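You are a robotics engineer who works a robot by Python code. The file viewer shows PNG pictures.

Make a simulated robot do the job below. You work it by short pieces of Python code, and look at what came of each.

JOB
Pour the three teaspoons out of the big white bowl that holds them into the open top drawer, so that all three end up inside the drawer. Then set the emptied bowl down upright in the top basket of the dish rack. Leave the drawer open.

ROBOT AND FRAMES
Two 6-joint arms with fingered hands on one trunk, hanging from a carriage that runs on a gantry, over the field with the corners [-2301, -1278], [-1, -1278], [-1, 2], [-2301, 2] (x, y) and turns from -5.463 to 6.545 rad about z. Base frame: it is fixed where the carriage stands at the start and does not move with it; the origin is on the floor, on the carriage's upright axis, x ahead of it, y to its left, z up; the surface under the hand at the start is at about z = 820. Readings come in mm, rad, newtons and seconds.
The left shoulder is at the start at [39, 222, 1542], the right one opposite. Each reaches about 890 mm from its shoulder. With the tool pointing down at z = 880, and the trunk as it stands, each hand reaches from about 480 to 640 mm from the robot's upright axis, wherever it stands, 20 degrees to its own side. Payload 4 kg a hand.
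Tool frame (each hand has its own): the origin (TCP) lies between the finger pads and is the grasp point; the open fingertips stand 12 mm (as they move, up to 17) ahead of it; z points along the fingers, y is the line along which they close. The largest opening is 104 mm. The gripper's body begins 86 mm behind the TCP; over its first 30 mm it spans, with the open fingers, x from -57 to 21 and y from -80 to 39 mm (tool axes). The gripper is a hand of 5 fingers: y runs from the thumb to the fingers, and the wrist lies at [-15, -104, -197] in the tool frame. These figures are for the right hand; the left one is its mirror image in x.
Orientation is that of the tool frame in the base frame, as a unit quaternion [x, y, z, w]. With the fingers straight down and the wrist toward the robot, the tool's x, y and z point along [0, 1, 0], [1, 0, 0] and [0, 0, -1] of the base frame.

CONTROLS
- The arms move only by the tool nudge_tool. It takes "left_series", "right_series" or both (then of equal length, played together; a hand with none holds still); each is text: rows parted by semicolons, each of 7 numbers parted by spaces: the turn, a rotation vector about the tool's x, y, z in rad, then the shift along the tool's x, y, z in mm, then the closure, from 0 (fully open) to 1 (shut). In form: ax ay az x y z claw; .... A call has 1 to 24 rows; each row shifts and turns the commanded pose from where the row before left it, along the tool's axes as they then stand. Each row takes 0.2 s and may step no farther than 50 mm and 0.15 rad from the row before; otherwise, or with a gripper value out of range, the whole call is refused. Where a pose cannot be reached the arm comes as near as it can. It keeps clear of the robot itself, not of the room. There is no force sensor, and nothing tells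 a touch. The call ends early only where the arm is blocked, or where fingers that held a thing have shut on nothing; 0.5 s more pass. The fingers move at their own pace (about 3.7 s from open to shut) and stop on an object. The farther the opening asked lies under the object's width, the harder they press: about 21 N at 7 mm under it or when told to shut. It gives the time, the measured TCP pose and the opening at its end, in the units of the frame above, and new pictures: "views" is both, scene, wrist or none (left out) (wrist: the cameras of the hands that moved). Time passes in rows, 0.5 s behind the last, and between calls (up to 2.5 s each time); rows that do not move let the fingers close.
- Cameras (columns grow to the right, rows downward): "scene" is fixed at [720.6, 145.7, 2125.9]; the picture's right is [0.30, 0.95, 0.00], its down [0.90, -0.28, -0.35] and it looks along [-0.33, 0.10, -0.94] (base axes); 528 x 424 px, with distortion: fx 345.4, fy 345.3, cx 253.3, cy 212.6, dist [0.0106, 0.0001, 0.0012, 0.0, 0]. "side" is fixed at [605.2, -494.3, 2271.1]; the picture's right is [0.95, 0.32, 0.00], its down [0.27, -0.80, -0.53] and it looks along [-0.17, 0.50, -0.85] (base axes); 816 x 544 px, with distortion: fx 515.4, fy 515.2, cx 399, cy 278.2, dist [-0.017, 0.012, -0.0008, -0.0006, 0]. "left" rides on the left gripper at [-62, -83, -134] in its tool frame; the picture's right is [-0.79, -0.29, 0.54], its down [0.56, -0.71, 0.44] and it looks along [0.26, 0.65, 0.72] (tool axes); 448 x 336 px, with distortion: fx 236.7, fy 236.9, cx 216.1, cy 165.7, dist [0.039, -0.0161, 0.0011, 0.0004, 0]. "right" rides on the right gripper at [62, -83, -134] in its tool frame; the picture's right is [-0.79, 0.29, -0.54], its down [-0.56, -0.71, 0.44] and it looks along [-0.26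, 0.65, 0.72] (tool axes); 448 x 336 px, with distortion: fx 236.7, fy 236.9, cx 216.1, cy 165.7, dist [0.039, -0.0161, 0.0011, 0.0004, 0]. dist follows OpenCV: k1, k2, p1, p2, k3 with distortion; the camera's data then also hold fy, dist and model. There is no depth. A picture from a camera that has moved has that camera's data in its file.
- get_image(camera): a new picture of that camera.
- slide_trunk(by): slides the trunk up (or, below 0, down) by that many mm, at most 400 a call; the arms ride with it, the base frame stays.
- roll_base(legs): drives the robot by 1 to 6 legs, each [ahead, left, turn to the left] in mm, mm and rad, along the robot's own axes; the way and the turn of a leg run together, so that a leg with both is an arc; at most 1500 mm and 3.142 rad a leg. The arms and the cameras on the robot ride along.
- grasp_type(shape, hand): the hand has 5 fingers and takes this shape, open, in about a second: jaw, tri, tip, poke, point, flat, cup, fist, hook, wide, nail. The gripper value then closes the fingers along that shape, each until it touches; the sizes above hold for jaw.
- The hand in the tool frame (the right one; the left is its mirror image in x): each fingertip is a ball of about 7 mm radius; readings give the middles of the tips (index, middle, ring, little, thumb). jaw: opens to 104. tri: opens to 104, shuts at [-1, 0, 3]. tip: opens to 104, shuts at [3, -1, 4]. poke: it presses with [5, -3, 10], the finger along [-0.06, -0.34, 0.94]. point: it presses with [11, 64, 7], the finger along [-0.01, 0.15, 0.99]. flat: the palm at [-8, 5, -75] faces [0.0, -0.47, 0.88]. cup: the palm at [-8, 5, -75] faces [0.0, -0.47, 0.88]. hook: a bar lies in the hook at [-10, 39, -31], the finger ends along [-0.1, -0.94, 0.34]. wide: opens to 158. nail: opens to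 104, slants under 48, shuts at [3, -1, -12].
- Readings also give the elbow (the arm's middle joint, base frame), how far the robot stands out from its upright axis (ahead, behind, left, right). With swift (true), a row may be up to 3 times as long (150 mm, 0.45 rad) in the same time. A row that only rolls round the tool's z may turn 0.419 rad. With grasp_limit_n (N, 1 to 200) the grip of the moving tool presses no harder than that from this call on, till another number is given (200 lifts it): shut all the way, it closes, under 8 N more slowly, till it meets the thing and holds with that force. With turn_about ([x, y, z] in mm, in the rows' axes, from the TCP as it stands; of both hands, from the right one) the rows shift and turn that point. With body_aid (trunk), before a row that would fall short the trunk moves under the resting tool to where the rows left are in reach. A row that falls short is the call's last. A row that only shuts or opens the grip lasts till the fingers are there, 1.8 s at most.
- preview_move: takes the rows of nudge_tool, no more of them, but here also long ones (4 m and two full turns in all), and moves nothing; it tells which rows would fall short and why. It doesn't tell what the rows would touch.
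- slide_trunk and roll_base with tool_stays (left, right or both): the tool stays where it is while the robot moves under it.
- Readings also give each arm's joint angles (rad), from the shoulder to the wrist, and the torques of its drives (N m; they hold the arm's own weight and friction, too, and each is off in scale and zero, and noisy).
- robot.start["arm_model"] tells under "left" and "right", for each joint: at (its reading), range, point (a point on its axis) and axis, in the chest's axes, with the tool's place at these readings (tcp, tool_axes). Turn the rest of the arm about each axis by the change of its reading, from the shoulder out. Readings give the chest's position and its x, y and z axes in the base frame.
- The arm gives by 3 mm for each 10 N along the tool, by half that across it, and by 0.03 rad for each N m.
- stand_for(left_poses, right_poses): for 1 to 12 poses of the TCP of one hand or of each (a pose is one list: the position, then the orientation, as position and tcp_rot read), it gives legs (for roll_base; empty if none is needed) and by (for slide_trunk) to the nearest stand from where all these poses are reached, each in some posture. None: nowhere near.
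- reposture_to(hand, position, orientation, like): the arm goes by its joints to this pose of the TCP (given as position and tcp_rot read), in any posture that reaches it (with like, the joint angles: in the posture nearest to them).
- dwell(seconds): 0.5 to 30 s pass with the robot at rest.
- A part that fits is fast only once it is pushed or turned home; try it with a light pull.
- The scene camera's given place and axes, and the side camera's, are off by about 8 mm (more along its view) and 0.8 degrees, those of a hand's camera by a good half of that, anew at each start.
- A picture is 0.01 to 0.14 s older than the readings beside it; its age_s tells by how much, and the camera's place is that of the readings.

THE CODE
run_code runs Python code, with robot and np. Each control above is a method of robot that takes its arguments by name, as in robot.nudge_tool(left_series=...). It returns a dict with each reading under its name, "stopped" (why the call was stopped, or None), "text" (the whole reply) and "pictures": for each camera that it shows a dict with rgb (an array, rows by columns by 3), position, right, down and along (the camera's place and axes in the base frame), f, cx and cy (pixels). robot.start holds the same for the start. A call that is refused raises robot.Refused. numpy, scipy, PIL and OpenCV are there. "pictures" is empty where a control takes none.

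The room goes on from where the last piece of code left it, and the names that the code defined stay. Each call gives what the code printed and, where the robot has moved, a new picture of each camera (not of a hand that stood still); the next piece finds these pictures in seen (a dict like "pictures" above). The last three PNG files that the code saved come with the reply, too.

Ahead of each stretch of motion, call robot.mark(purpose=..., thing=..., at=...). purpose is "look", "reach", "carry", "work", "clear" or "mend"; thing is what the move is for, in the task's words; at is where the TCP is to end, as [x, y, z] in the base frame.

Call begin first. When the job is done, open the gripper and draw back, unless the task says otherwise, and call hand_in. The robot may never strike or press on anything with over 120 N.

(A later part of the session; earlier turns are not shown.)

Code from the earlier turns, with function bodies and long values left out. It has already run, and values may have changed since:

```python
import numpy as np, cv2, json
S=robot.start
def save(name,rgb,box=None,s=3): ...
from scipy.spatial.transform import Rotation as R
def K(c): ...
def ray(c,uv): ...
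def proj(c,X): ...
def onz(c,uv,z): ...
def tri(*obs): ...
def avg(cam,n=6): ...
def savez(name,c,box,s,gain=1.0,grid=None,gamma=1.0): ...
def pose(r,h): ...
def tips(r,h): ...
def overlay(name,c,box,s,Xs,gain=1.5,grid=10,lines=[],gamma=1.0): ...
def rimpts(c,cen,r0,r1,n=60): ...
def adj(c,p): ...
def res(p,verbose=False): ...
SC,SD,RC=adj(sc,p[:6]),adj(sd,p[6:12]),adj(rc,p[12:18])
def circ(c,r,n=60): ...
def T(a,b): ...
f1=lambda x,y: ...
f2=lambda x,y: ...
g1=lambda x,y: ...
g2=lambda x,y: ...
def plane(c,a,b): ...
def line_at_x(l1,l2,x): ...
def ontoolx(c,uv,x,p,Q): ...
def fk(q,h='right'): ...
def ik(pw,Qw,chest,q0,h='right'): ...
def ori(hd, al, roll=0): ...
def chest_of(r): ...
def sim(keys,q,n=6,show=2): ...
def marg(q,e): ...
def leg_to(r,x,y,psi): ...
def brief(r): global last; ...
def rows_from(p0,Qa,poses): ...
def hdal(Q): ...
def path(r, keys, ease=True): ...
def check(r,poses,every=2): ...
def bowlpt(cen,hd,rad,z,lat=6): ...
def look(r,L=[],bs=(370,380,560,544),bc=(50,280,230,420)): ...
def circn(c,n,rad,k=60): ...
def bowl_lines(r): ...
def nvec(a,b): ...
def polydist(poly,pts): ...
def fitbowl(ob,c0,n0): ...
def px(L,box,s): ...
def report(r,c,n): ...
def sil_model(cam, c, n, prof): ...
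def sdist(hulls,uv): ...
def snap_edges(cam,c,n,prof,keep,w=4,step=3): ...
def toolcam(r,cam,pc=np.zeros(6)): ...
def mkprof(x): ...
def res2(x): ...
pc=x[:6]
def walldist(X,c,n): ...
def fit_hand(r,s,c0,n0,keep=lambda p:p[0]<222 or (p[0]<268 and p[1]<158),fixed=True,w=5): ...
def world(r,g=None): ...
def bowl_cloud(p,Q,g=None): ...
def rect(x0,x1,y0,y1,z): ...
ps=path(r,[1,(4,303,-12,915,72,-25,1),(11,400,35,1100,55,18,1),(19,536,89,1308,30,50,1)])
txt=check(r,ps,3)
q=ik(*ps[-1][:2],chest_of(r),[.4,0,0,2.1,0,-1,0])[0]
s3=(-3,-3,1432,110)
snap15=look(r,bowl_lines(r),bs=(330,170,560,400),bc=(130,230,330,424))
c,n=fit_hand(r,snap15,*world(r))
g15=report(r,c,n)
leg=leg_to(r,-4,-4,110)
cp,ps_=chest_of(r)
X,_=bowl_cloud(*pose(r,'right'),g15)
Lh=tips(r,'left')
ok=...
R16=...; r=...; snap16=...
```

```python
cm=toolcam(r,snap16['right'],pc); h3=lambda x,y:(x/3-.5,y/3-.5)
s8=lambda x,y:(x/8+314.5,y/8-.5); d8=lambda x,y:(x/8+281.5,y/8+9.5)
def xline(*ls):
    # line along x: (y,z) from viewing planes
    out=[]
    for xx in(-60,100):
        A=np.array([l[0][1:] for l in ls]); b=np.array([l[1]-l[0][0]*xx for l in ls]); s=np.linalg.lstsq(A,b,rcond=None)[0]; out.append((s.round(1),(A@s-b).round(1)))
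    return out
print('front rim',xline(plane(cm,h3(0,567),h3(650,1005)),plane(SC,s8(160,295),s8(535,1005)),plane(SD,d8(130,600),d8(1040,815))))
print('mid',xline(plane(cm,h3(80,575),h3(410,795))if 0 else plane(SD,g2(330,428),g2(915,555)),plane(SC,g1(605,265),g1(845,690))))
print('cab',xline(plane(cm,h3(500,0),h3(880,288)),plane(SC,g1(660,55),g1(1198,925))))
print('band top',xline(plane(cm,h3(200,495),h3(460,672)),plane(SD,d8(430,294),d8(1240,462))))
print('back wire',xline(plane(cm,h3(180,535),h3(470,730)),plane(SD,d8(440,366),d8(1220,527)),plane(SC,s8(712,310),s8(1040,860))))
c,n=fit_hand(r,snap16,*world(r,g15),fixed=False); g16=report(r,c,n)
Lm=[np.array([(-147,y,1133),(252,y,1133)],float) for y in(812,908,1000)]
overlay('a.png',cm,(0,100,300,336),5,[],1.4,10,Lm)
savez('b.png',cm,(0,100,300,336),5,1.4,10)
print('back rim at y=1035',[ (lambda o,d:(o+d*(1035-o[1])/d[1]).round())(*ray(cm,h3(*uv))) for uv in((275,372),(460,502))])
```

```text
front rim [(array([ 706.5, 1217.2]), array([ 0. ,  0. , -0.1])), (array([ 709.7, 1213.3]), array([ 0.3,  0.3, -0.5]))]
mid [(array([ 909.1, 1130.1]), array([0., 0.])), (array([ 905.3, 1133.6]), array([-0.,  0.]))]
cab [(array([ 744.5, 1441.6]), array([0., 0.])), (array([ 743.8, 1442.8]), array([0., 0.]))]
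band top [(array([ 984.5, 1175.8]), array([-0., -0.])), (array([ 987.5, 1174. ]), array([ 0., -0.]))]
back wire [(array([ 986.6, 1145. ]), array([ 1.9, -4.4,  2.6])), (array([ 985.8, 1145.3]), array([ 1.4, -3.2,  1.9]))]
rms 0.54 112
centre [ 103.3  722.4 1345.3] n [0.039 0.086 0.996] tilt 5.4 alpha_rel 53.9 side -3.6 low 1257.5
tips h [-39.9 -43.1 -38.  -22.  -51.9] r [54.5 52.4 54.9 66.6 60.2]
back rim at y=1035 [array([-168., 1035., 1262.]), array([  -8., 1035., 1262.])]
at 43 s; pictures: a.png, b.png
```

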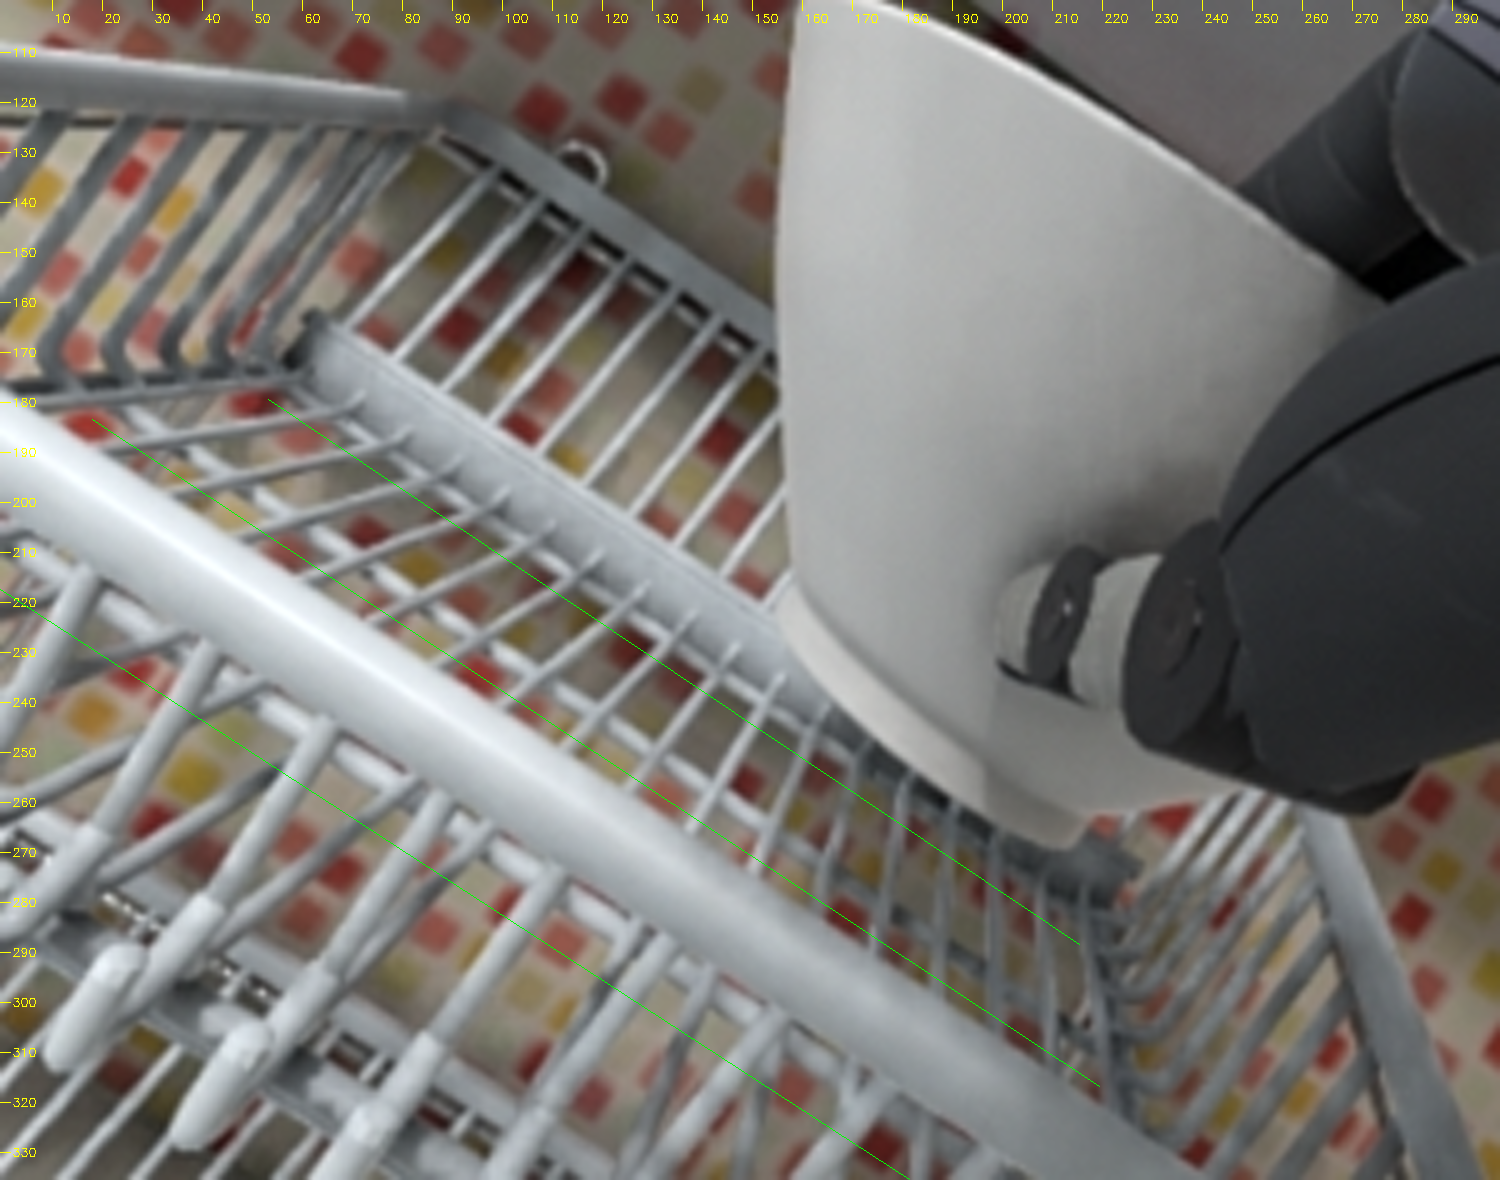

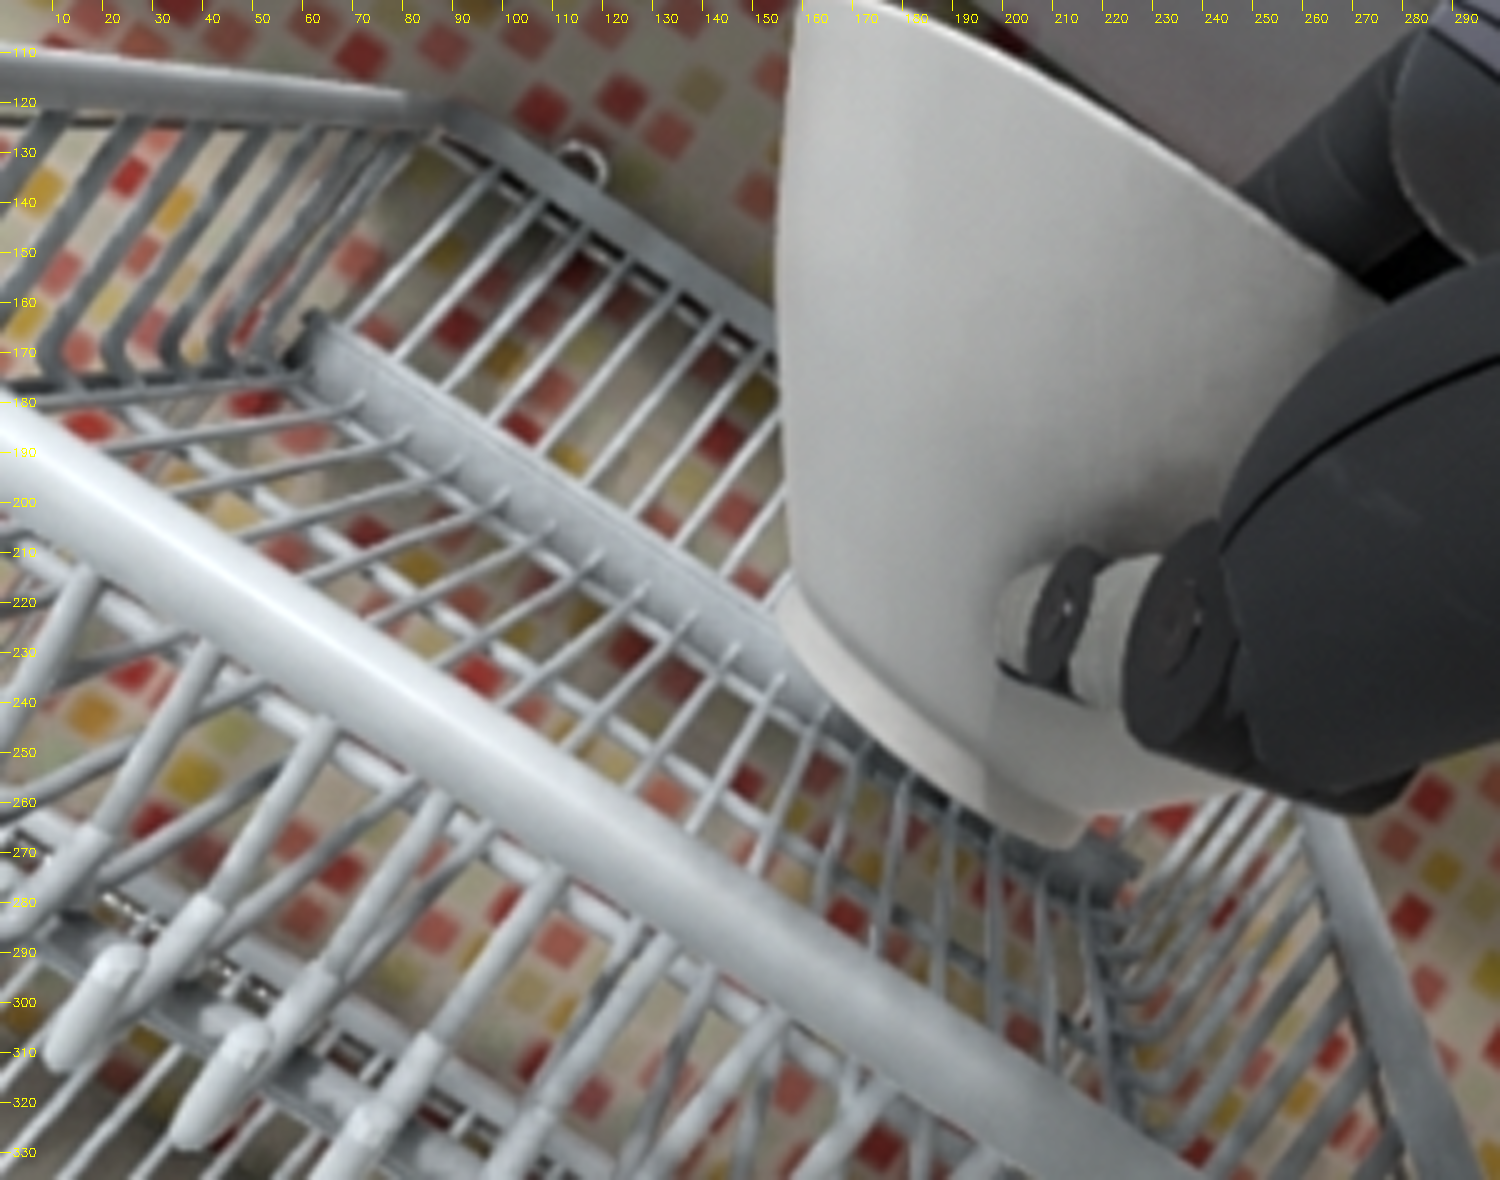

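```python
h5=lambda x,y:(x/5-.5,y/5+99.5)
hm=plane(cm,h5(140,420),h5(985,970)); hf=plane(cm,h5(125,607),h5(810,1045)); hb=plane(cm,h5(320,405),h5(740,695))
for nm,hl,a,b in[('mid',hm,plane(SC,g1(605,265),g1(845,690)),plane(SD,g2(330,428),g2(915,555))),('front',hf,plane(SC,g1(460,288),g1(703,738)),plane(SD,d8(290,612),d8(1030,778))),('back',hb,plane(SC,s8(712,310),s8(1040,860)),plane(SD,d8(440,366),d8(1220,527)))]:
    print(nm,xline(hl,a),'\n   ',xline(hl,a,b))
# front wall feet, wire positions
for uv in[(232,487),(293,515),(345,560),(410,607),(475,640),(535,680),(600,715),(660,752),(715,790),(770,825),(825,865),(880,900)]: print(onz(cm,h5(*uv),1148).round(),end=' ')
print()
for yy in(985,1000,1015,1030): print(yy,[(lambda o,d:(o+d*(yy-o[1])/d[1]).round())(*ray(cm,h5(*uv))) for uv in((490,420),(625,262),(725,575))])
print(tri((cm,h5(315,320)),(SD,d8(405,291))))
```

```text
mid [(array([ 896.4, 1146.8]), array([-0., -0.])), (array([ 893.3, 1149.5]), array([-0., -0.]))] 
    [(array([ 895.1, 1145.7]), array([ 1.6,  1.7, -3.2])), (array([ 892. , 1148.4]), array([ 1.5,  1.6, -3.1]))]
front [(array([ 802.4, 1150.7]), array([-0.,  0.])), (array([ 801.3, 1152.3]), array([0., 0.]))] 
    [(array([ 802.2, 1149.3]), array([ 1.3,  0.9, -2.1])), (array([ 801.1, 1150.9]), array([ 1.4,  1. , -2.3]))]
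back [(array([ 990.2, 1144.9]), array([0., 0.])), (array([ 991.3, 1141.9]), array([0., 0.]))] 
    [(array([ 987.8, 1143.8]), array([ 1.8,  2.5, -4.2])), (array([ 989.9, 1141.3]), array([ 1.1,  1.5, -2.5]))]
[ -92.  889. 1148.] [ -75.  895. 1148.] [ -52.  889. 1148.] [ -27.  887. 1148.] [  -6.  892. 1148.] [  17.  892. 1148.] [  40.  896. 1148.] [  62.  898. 1148.] [  84.  897. 1148.] [ 106.  898. 1148.] [ 128.  896. 1148.] [ 150.  897. 1148.] 
985 [array([ -69.,  985., 1179.]), array([ -63.,  985., 1260.]), array([  41.,  985., 1180.])]
1000 [array([ -73., 1000., 1175.]), array([ -67., 1000., 1258.]), array([  40., 1000., 1176.])]
1015 [array([ -77., 1015., 1170.]), array([ -71., 1015., 1256.]), array([  39., 1015., 1171.])]
1030 [array([ -82., 1030., 1165.]), array([ -76., 1030., 1254.]), array([  39., 1030., 1167.])]
(array([-143.17005812,  985.61620996, 1173.42506971]), [1.2379318711741698, 1.237931871174224])
at 43 s; pictures: none, as the robot has not moved
```

```python
bc_t,bn_t=g16
def hand_balls(opn=False):
    A=np.array([-15,-104,-197.]);u=np.array([0,.6018,.7986])
    b=[(A+u*s,rad) for s,rad in((0,47),(30,47),(55,42),(75,34),(95,34),(110,30))]
    th=[((0,-25,3),8),((0,-38,-20),10),((0,-44,-55),14),((0,-40,-72),16),((0,-35,-90),17)] if opn else [((0,-6,3),8),((0,-16,-16),10),((0,-29,-48),14),((0,-32,-70),16),((0,-35,-90),17)]
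    b+=th+[((67,-94,-147),20),((45,-75,-135),8),((0,22,-78),13),((-30,22,-78),13),((0,34,-33),10)]
    return np.array([x for x,_ in b],float),np.array([x for _,x in b])
def clear(p,Q,opn=False,bowl=True):
    C,rad=hand_balls(opn); W=p+Q.apply(C)
    d=np.linalg.norm(W[:,1:]-[709,1215],axis=1)-rad-7
    cab=(np.linalg.norm(np.c_[np.maximum(744-W[:,1],0),np.maximum(1435-W[:,2],0)],axis=1)-rad).min()
    s='hand-rim %.0f (%d) cab %.0f'%(d.min(),d.argmin(),cab)
    if bowl:
        X,n=bowl_cloud(p,Q); s+=' bowl-rim %.0f ymax %.0f low %s n %s'%((np.linalg.norm(X[:,1:]-[709,1215],axis=1)-7).min(),X[:,1].max(),X[np.argmin(X[:,2])].round(),n.round(2))
    return s
Qf=ori(100,41,-3.5); X,n=bowl_cloud(np.zeros(3),Qf); lo=X[np.argmin(X[:,2])]
u=np.array([np.cos(np.radians(100)),np.sin(np.radians(100)),0])
pf=np.array([62,876,1152+7])+33*u-lo; print(pf)
ps=path(r,[1,(5,82,745,1299,100,49,1),(9,63,808,1262,100,45,1),(13,*pf,100,41,1)])
ps=[(a,ori(*hdal(b),-3.5*min(1,(i+1)/8)),c) for i,(a,b,c) in enumerate(ps)]
for a,b,_ in ps: print(a.round(),clear(a,b))
txt=check(r,ps,4)
```

```text
[  53.22266048  827.32370833 1218.50416306]
[  97.  666. 1306.] hand-rim 80 (6) cab 106 bowl-rim 38 ymax 823 low [ 113.  751. 1257.] n [0.04 0.09 1.  ]
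[  95.  682. 1305.] hand-rim 73 (6) cab 96 bowl-rim 39 ymax 839 low [ 107.  769. 1256.] n [0.03 0.09 1.  ]
[  91.  703. 1303.] hand-rim 67 (6) cab 85 bowl-rim 42 ymax 860 low [ 103.  790. 1255.] n [0.03 0.09 1.  ]
[  86.  726. 1301.] hand-rim 66 (6) cab 74 bowl-rim 52 ymax 883 low [  95.  814. 1253.] n [0.02 0.09 1.  ]
[  82.  745. 1299.] hand-rim 67 (7) cab 64 bowl-rim 65 ymax 902 low [  91.  833. 1251.] n [0.01 0.09 1.  ]
[  77.  763. 1294.] hand-rim 66 (7) cab 61 bowl-rim 77 ymax 920 low [  83.  851. 1245.] n [0.  0.1 1. ]
[  72.  781. 1284.] hand-rim 61 (8) cab 67 bowl-rim 87 ymax 939 low [  73.  868. 1234.] n [-0.01  0.11  0.99]
[  67.  797. 1273.] hand-rim 57 (8) cab 77 bowl-rim 94 ymax 956 low [  69.  883. 1221.] n [-0.02  0.13  0.99]
[  63.  808. 1262.] hand-rim 54 (8) cab 88 bowl-rim 98 ymax 967 low [  65.  893. 1208.] n [-0.02  0.15  0.99]
[  60.  815. 1250.] hand-rim 49 (9) cab 99 bowl-rim 99 ymax 975 low [  62.  899. 1194.] n [-0.03  0.17  0.98]
[  56.  821. 1235.] hand-rim 38 (4) cab 111 bowl-rim 99 ymax 981 low [  59.  904. 1178.] n [-0.03  0.2   0.98]
[  54.  826. 1223.] hand-rim 28 (4) cab 117 bowl-rim 99 ymax 986 low [  57.  907. 1165.] n [-0.03  0.21  0.98]
[  53.  827. 1219.] hand-rim 24 (4) cab 119 bowl-rim 99 ymax 987 low [  56.  908. 1159.] n [-0.04  0.22  0.97]
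4 [  86.  726. 1301.] [100.  49.] [ 0.45  0.09  1.93 -0.16 -0.9   0.16] e 0.0 el [ 163.  284. 1137.] step 23 0.009
8 [  67.  797. 1273.] [100.  46.] [ 0.6   0.07  1.59 -0.18 -0.76  0.15] e 0.0 el [ 144.  323. 1166.] step 20 0.023
12 [  54.  826. 1223.] [100.  41.] [ 0.65  0.06  1.38 -0.21 -0.68  0.18] e 0.0 el [ 133.  334. 1178.] step 13 0.019
every row is in reach
at 43 s; pictures: scene, side
```

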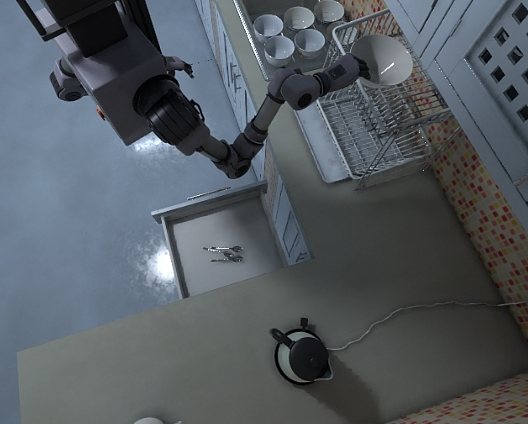

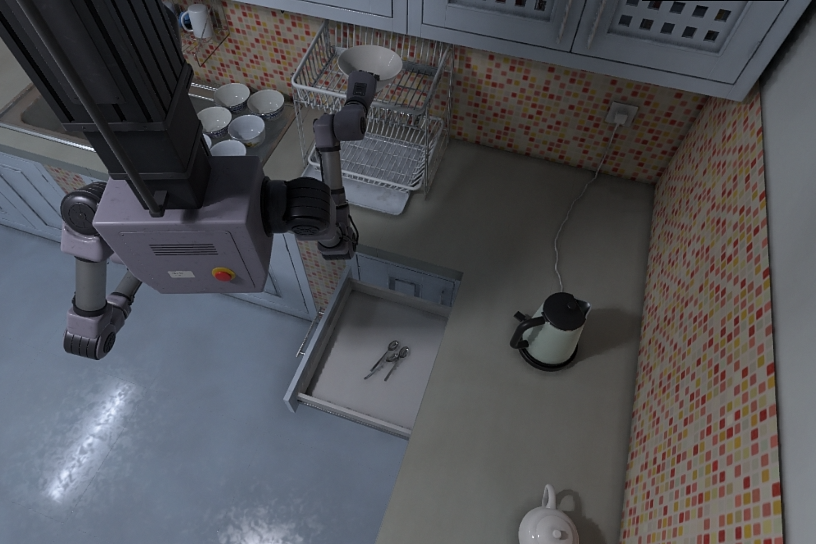

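```python
robot.mark(purpose='carry',thing='emptied bowl to the top basket of the dish rack',at=[55,815,1193])
r=robot.nudge_tool(right_series=txt); brief(r); print([k for k in r.keys() if k not in S])
Lm=[np.array([(-147,y,z),(252,y,z)],float) for y,z in((894,1147),(989,1143),(986,1175))]
Lm=[np.linspace(a,b,12) for a,b in Lm]
R17=r; snap17=look(r,[],bs=(280,0,460,160),bc=(300,0,480,160))
cm=toolcam(r,snap17['right'],pc); overlay('a.png',cm,(0,0,448,336),3,[],1.5,20,Lm)
c,n=fit_hand(r,snap17,*world(r),fixed=False); g17=report(r,c,n)
```

```text
stopped None
clock 46.2
right_position [52.0, 828.1, 1218.4]
right_tcp_rot [-0.089, 0.932, 0.35, -0.002]
right_opening 0.3
right_fingertips [[6.4, 8.6, 2.8], [-9.6, 4.1, 3.8], [-25.8, 6.5, 0.2], [-45.9, 15.2, -12.9], [-0.5, -6.4, 3.4]]
right_joint angles [0.66, 0.052, 0.0, 1.358, -0.223, -0.681, 0.19]
right_joint torques [23.32, 2.96, 1.06, 9.73, -1.27, 2.33, 0.12]
left_position [-426.0, 153.4, 871.0]
robot x, y, heading [-2.0, -0.6, 1.908]
chest position [-3.5, -4.4, 1432.1]
chest axes [[-0.3359, 0.9419, -0.0002], [-0.9419, -0.3359, 0.0002], [0.0001, 0.0003, 1.0]]
["right joints allow a turn about the tool's z of"]
rms 0.44 104
centre [  54.9  895.8 1249. ] n [-0.039  0.224  0.974] tilt 13.1 alpha_rel 54.0 side -3.2 low 1158.6
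tips h [-39.9 -43.2 -38.2 -22.4 -51.9] r [54.4 52.5 55.1 67.  60.1]
at 46 s; pictures: scene, right, side, b.png, c.png, a.png
```

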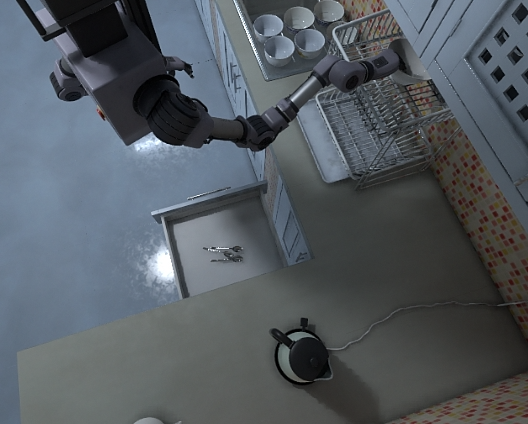

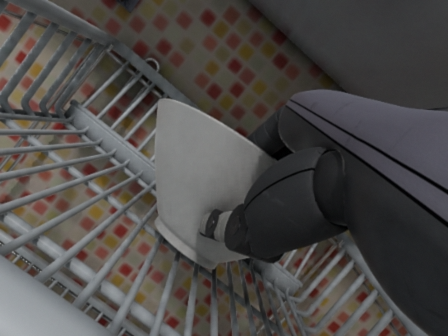

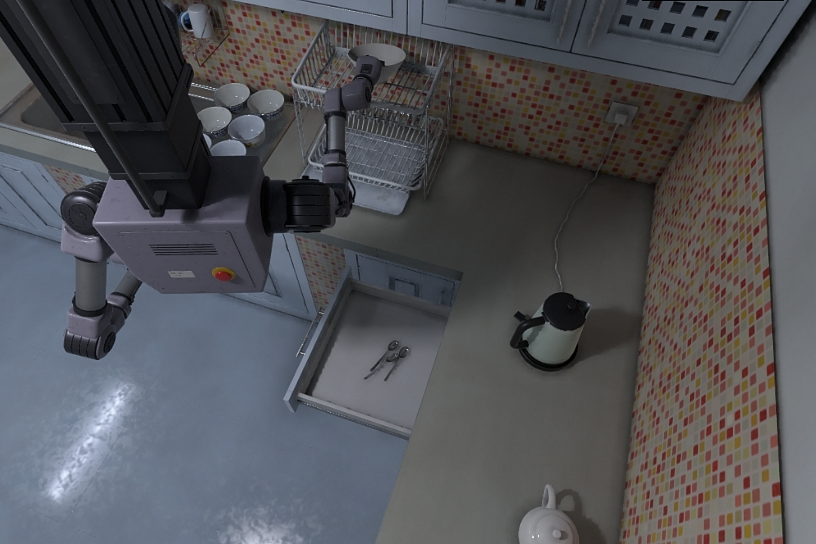

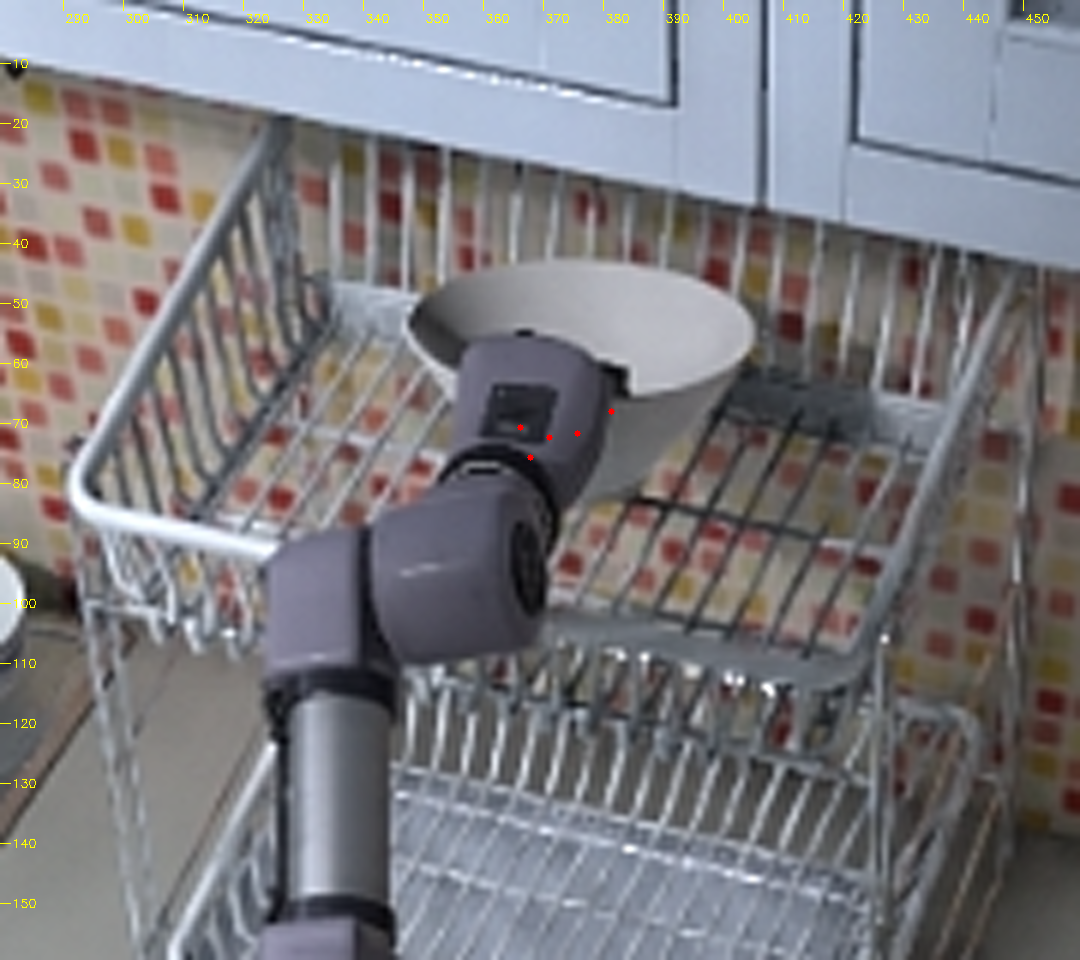

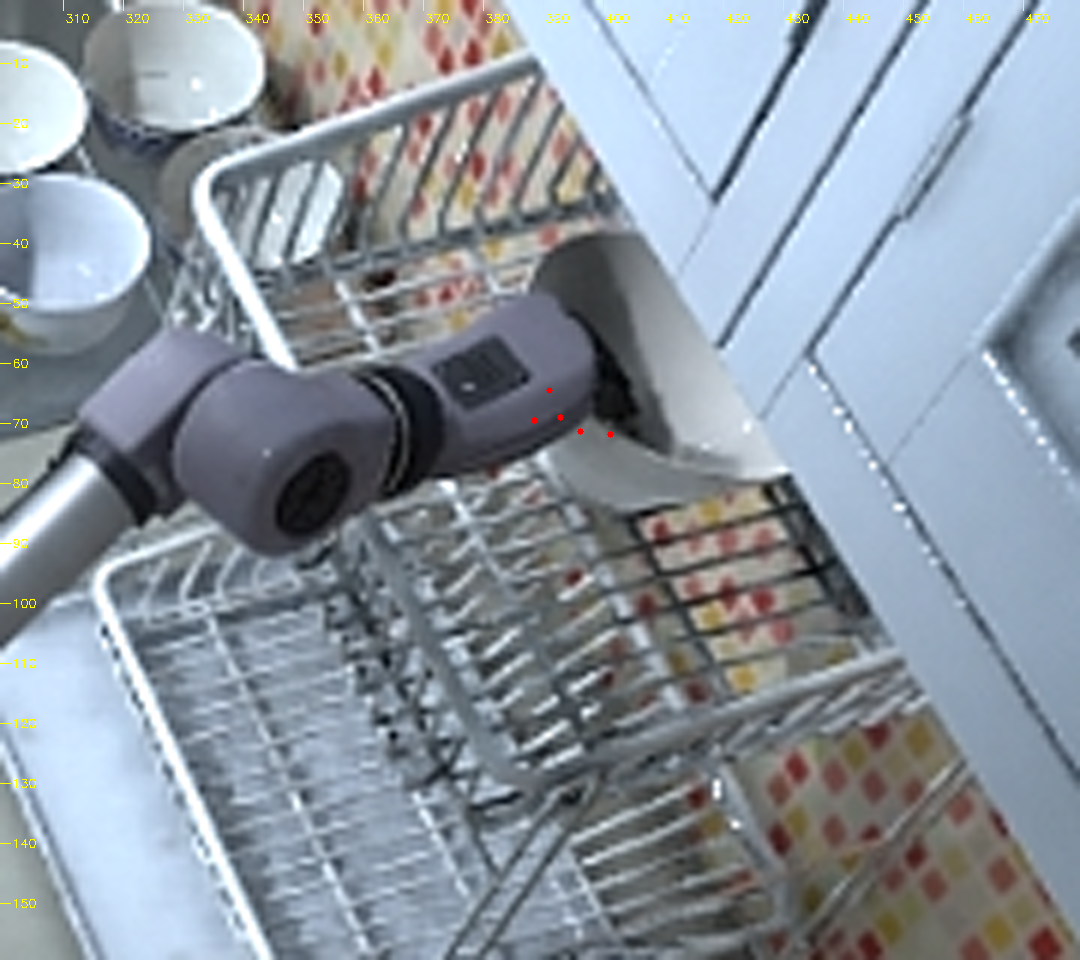

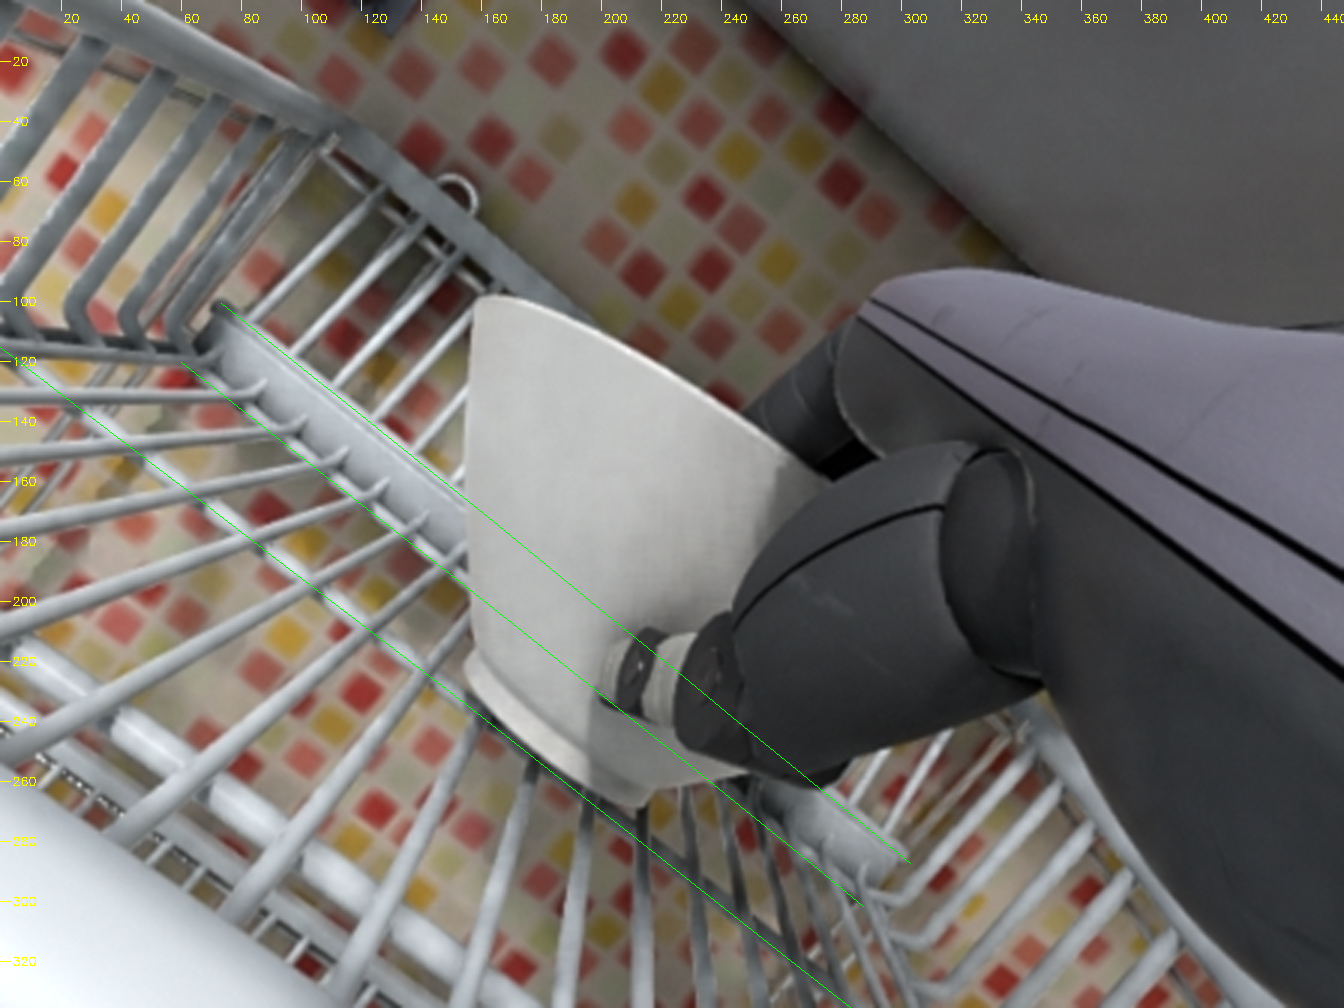

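```python
cm16=toolcam(R16,snap16['right'],pc); bc_t,bn_t=g17
W17=[((0,397),(250,397)),((0,455),(290,432)),((0,528),(335,462)),((0,625),(375,497)),((0,752),(412,530))]
W16=[((100,445),(350,408)),((175,495),(398,445)),((240,540),(447,475)),((305,582),(495,507)),((370,625),(545,537))]
for a,b in zip(W17,W16):
    l1=plane(cm,h3(*a[0]),h3(*a[1])); l2=plane(cm16,h5(*b[0]),h5(*b[1]))
    print([np.linalg.solve(np.array([l1[0],l2[0],[0,1,0]]),[l1[1],l2[1],y]).round(1) for y in(850,950)])
print('mid',xline(plane(cm,h3(60,398),h3(440,690)),hm,plane(SC,g1(605,265),g1(845,690))))
print('front',xline(plane(cm,h3(30,655),h3(440,950)),hf,plane(SC,g1(460,288),g1(703,738))))
print('rim top',[(lambda o,d:(o+d*(711-o[1])/d[1]).round())(*ray(cm,h3(*uv))) for uv in((0,787),(335,1005))],cm['position'])
print([onz(cm,h3(*uv),1151).round() for uv in((470,740),(532,775),(592,815),(642,830),(688,850))])
p17,Q17=pose(r,'right'); X,n=bowl_cloud(p17,Q17); piv=X[np.argmin(X[:,2])]
nf=np.array([0,.035,1]);nf/=np.linalg.norm(nf); ax=np.cross(n,nf); th=np.arcsin(np.linalg.norm(ax)); ax/=np.linalg.norm(ax)
drop=np.array([0,0,1153-piv[2]]); ps=[]
for d,t in((.35,0),(.85,.03),(1,.22),(1,.46),(1,.7),(1,.9),(1,1)):
    ps.append((piv+drop*d+R.from_rotvec(ax*th*t).apply(p17-piv),R.from_rotvec(-ax*np.radians(10)*t)*Q17,1))
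for a,b,_ in ps: print(a.round(1),clear(a,b,bowl=False),'| open',clear(a,b,True,False))
txt=check(r,ps,7)
```

```text
[array([-132.4,  850. , 1135. ]), array([-129.1,  950. , 1138.6])]
[array([ -79.2,  850. , 1164.4]), array([ -88. ,  950. , 1155.1])]
[array([ -31.7,  850. , 1200.7]), array([ -53.1,  950. , 1173.7])]
[array([ -63.8,  850. , 1125.9]), array([ -46.7,  950. , 1153.2])]
[array([ -30. ,  850. , 1143.1]), array([ -26.4,  950. , 1150.7])]
mid [(array([ 897.4, 1145.2]), array([-1.1,  1. ,  0.1])), (array([ 895. , 1146.9]), array([-1.8,  1.7,  0.2]))]
front [(array([ 802.4, 1150.4]), array([-0.4,  0.3,  0.2])), (array([ 801.3, 1152. ]), array([-0.4,  0.3,  0.2]))]
rim top [array([1.000e+00, 7.110e+02, 1.219e+03]), array([  24.,  711., 1220.])] [  14.56223894  672.36334837 1258.86004123]
[array([  40.,  871., 1151.]), array([  62.,  877., 1151.]), array([  85.,  880., 1151.]), array([ 106.,  893., 1151.]), array([ 127.,  902., 1151.])]
[  52.   828.1 1216.4] hand-rim 23 (4) cab 120 | open hand-rim 23 (4) cab 120
[  52.1  827.8 1213.1] hand-rim 20 (4) cab 123 | open hand-rim 20 (4) cab 123
[  52.5  825.7 1209.3] hand-rim 20 (4) cab 121 | open hand-rim 20 (4) cab 121
[  53.   823.2 1205.5] hand-rim 21 (4) cab 119 | open hand-rim 21 (4) cab 119
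[  53.4  820.9 1201.5] hand-rim 21 (4) cab 115 | open hand-rim 21 (4) cab 115
[  53.7  819.1 1198.1] hand-rim 22 (4) cab 112 | open hand-rim 22 (4) cab 112
[  53.9  818.2 1196.4] hand-rim 22 (4) cab 111 | open hand-rim 22 (9) cab 111
7 [  54.  818. 1196.] [100.  31.] [ 0.7   0.05  1.34 -0.17 -0.87  0.14] e 0.0 el [ 128.  344. 1188.] step 2 0.017
every row is in reach
at 46 s; pictures: scene, side
```

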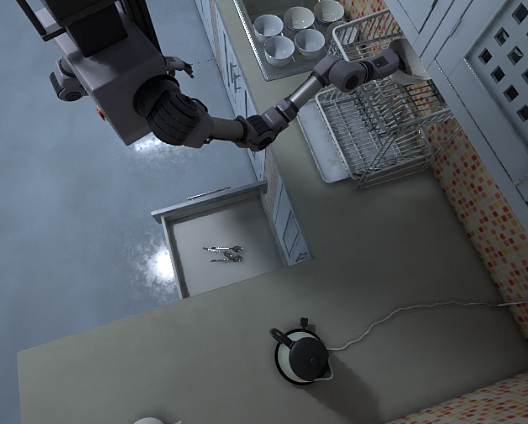

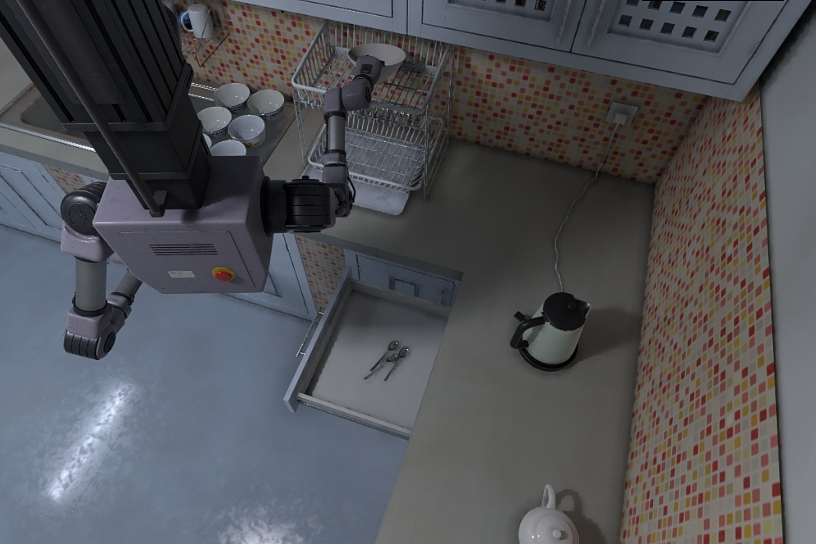

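```python
ps=[(a+np.array([0,0,-1.5])*min(1,(i+1)/3),b,c_) for i,(a,b,c_) in enumerate(ps)]
robot.mark(purpose='carry',thing='emptied bowl to the top basket of the dish rack',at=[float(v) for v in ps[-1][0]])
r=robot.nudge_tool(right_series=rows_from(p17,Q17,ps)); brief(r); print([k for k in r.keys() if k not in S])
cexp=piv+drop+R.from_rotvec(ax*th).apply(world(R17)[0]-piv)
R18=r; snap18=look(r,[circn(cexp,nf,95),circn(cexp-85*nf,nf,33)],bs=(280,0,460,160),bc=(300,0,480,160))
c,n=fit_hand(r,snap18,cexp,nf,fixed=False,w=6,keep=lambda p:p[0]<195 or (p[0]<230 and p[1]<150)); g18=report(r,c,n)
```

```text
stopped None
clock 48.3
right_position [55.3, 818.1, 1196.3]
right_tcp_rot [-0.098, 0.958, 0.268, 0.007]
right_opening 1.0
right_fingertips [[6.4, 8.6, 2.8], [-9.7, 5.4, 4.4], [-25.8, 5.1, -0.4], [-45.9, 15.2, -12.9], [-0.5, -6.4, 3.4]]
right_joint angles [0.691, 0.054, 0.0, 1.353, -0.159, -0.874, 0.127]
right_joint torques [20.1, 3.11, 0.57, 6.94, -0.87, 0.81, 0.04]
left_position [-425.7, 153.5, 870.6]
robot x, y, heading [-2.0, -0.7, 1.908]
chest position [-3.4, -4.2, 1432.1]
chest axes [[-0.3359, 0.9419, -0.0001], [-0.9419, -0.3359, 0.0001], [0.0, 0.0001, 1.0]]
["right joints allow a turn about the tool's z of"]
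rms 0.53 72
centre [  59.1  875.7 1240.9] n [-0.005  0.017  1.   ] tilt 1.0 alpha_rel 31.9 side -3.7 low 1155.4
tips h [-43.8 -45.8 -40.9 -23.7 -51.8] r [50.8 48.4 52.2 57.6 60.3]
at 48 s; pictures: scene, right, side, a.png, b.png, c.png
```

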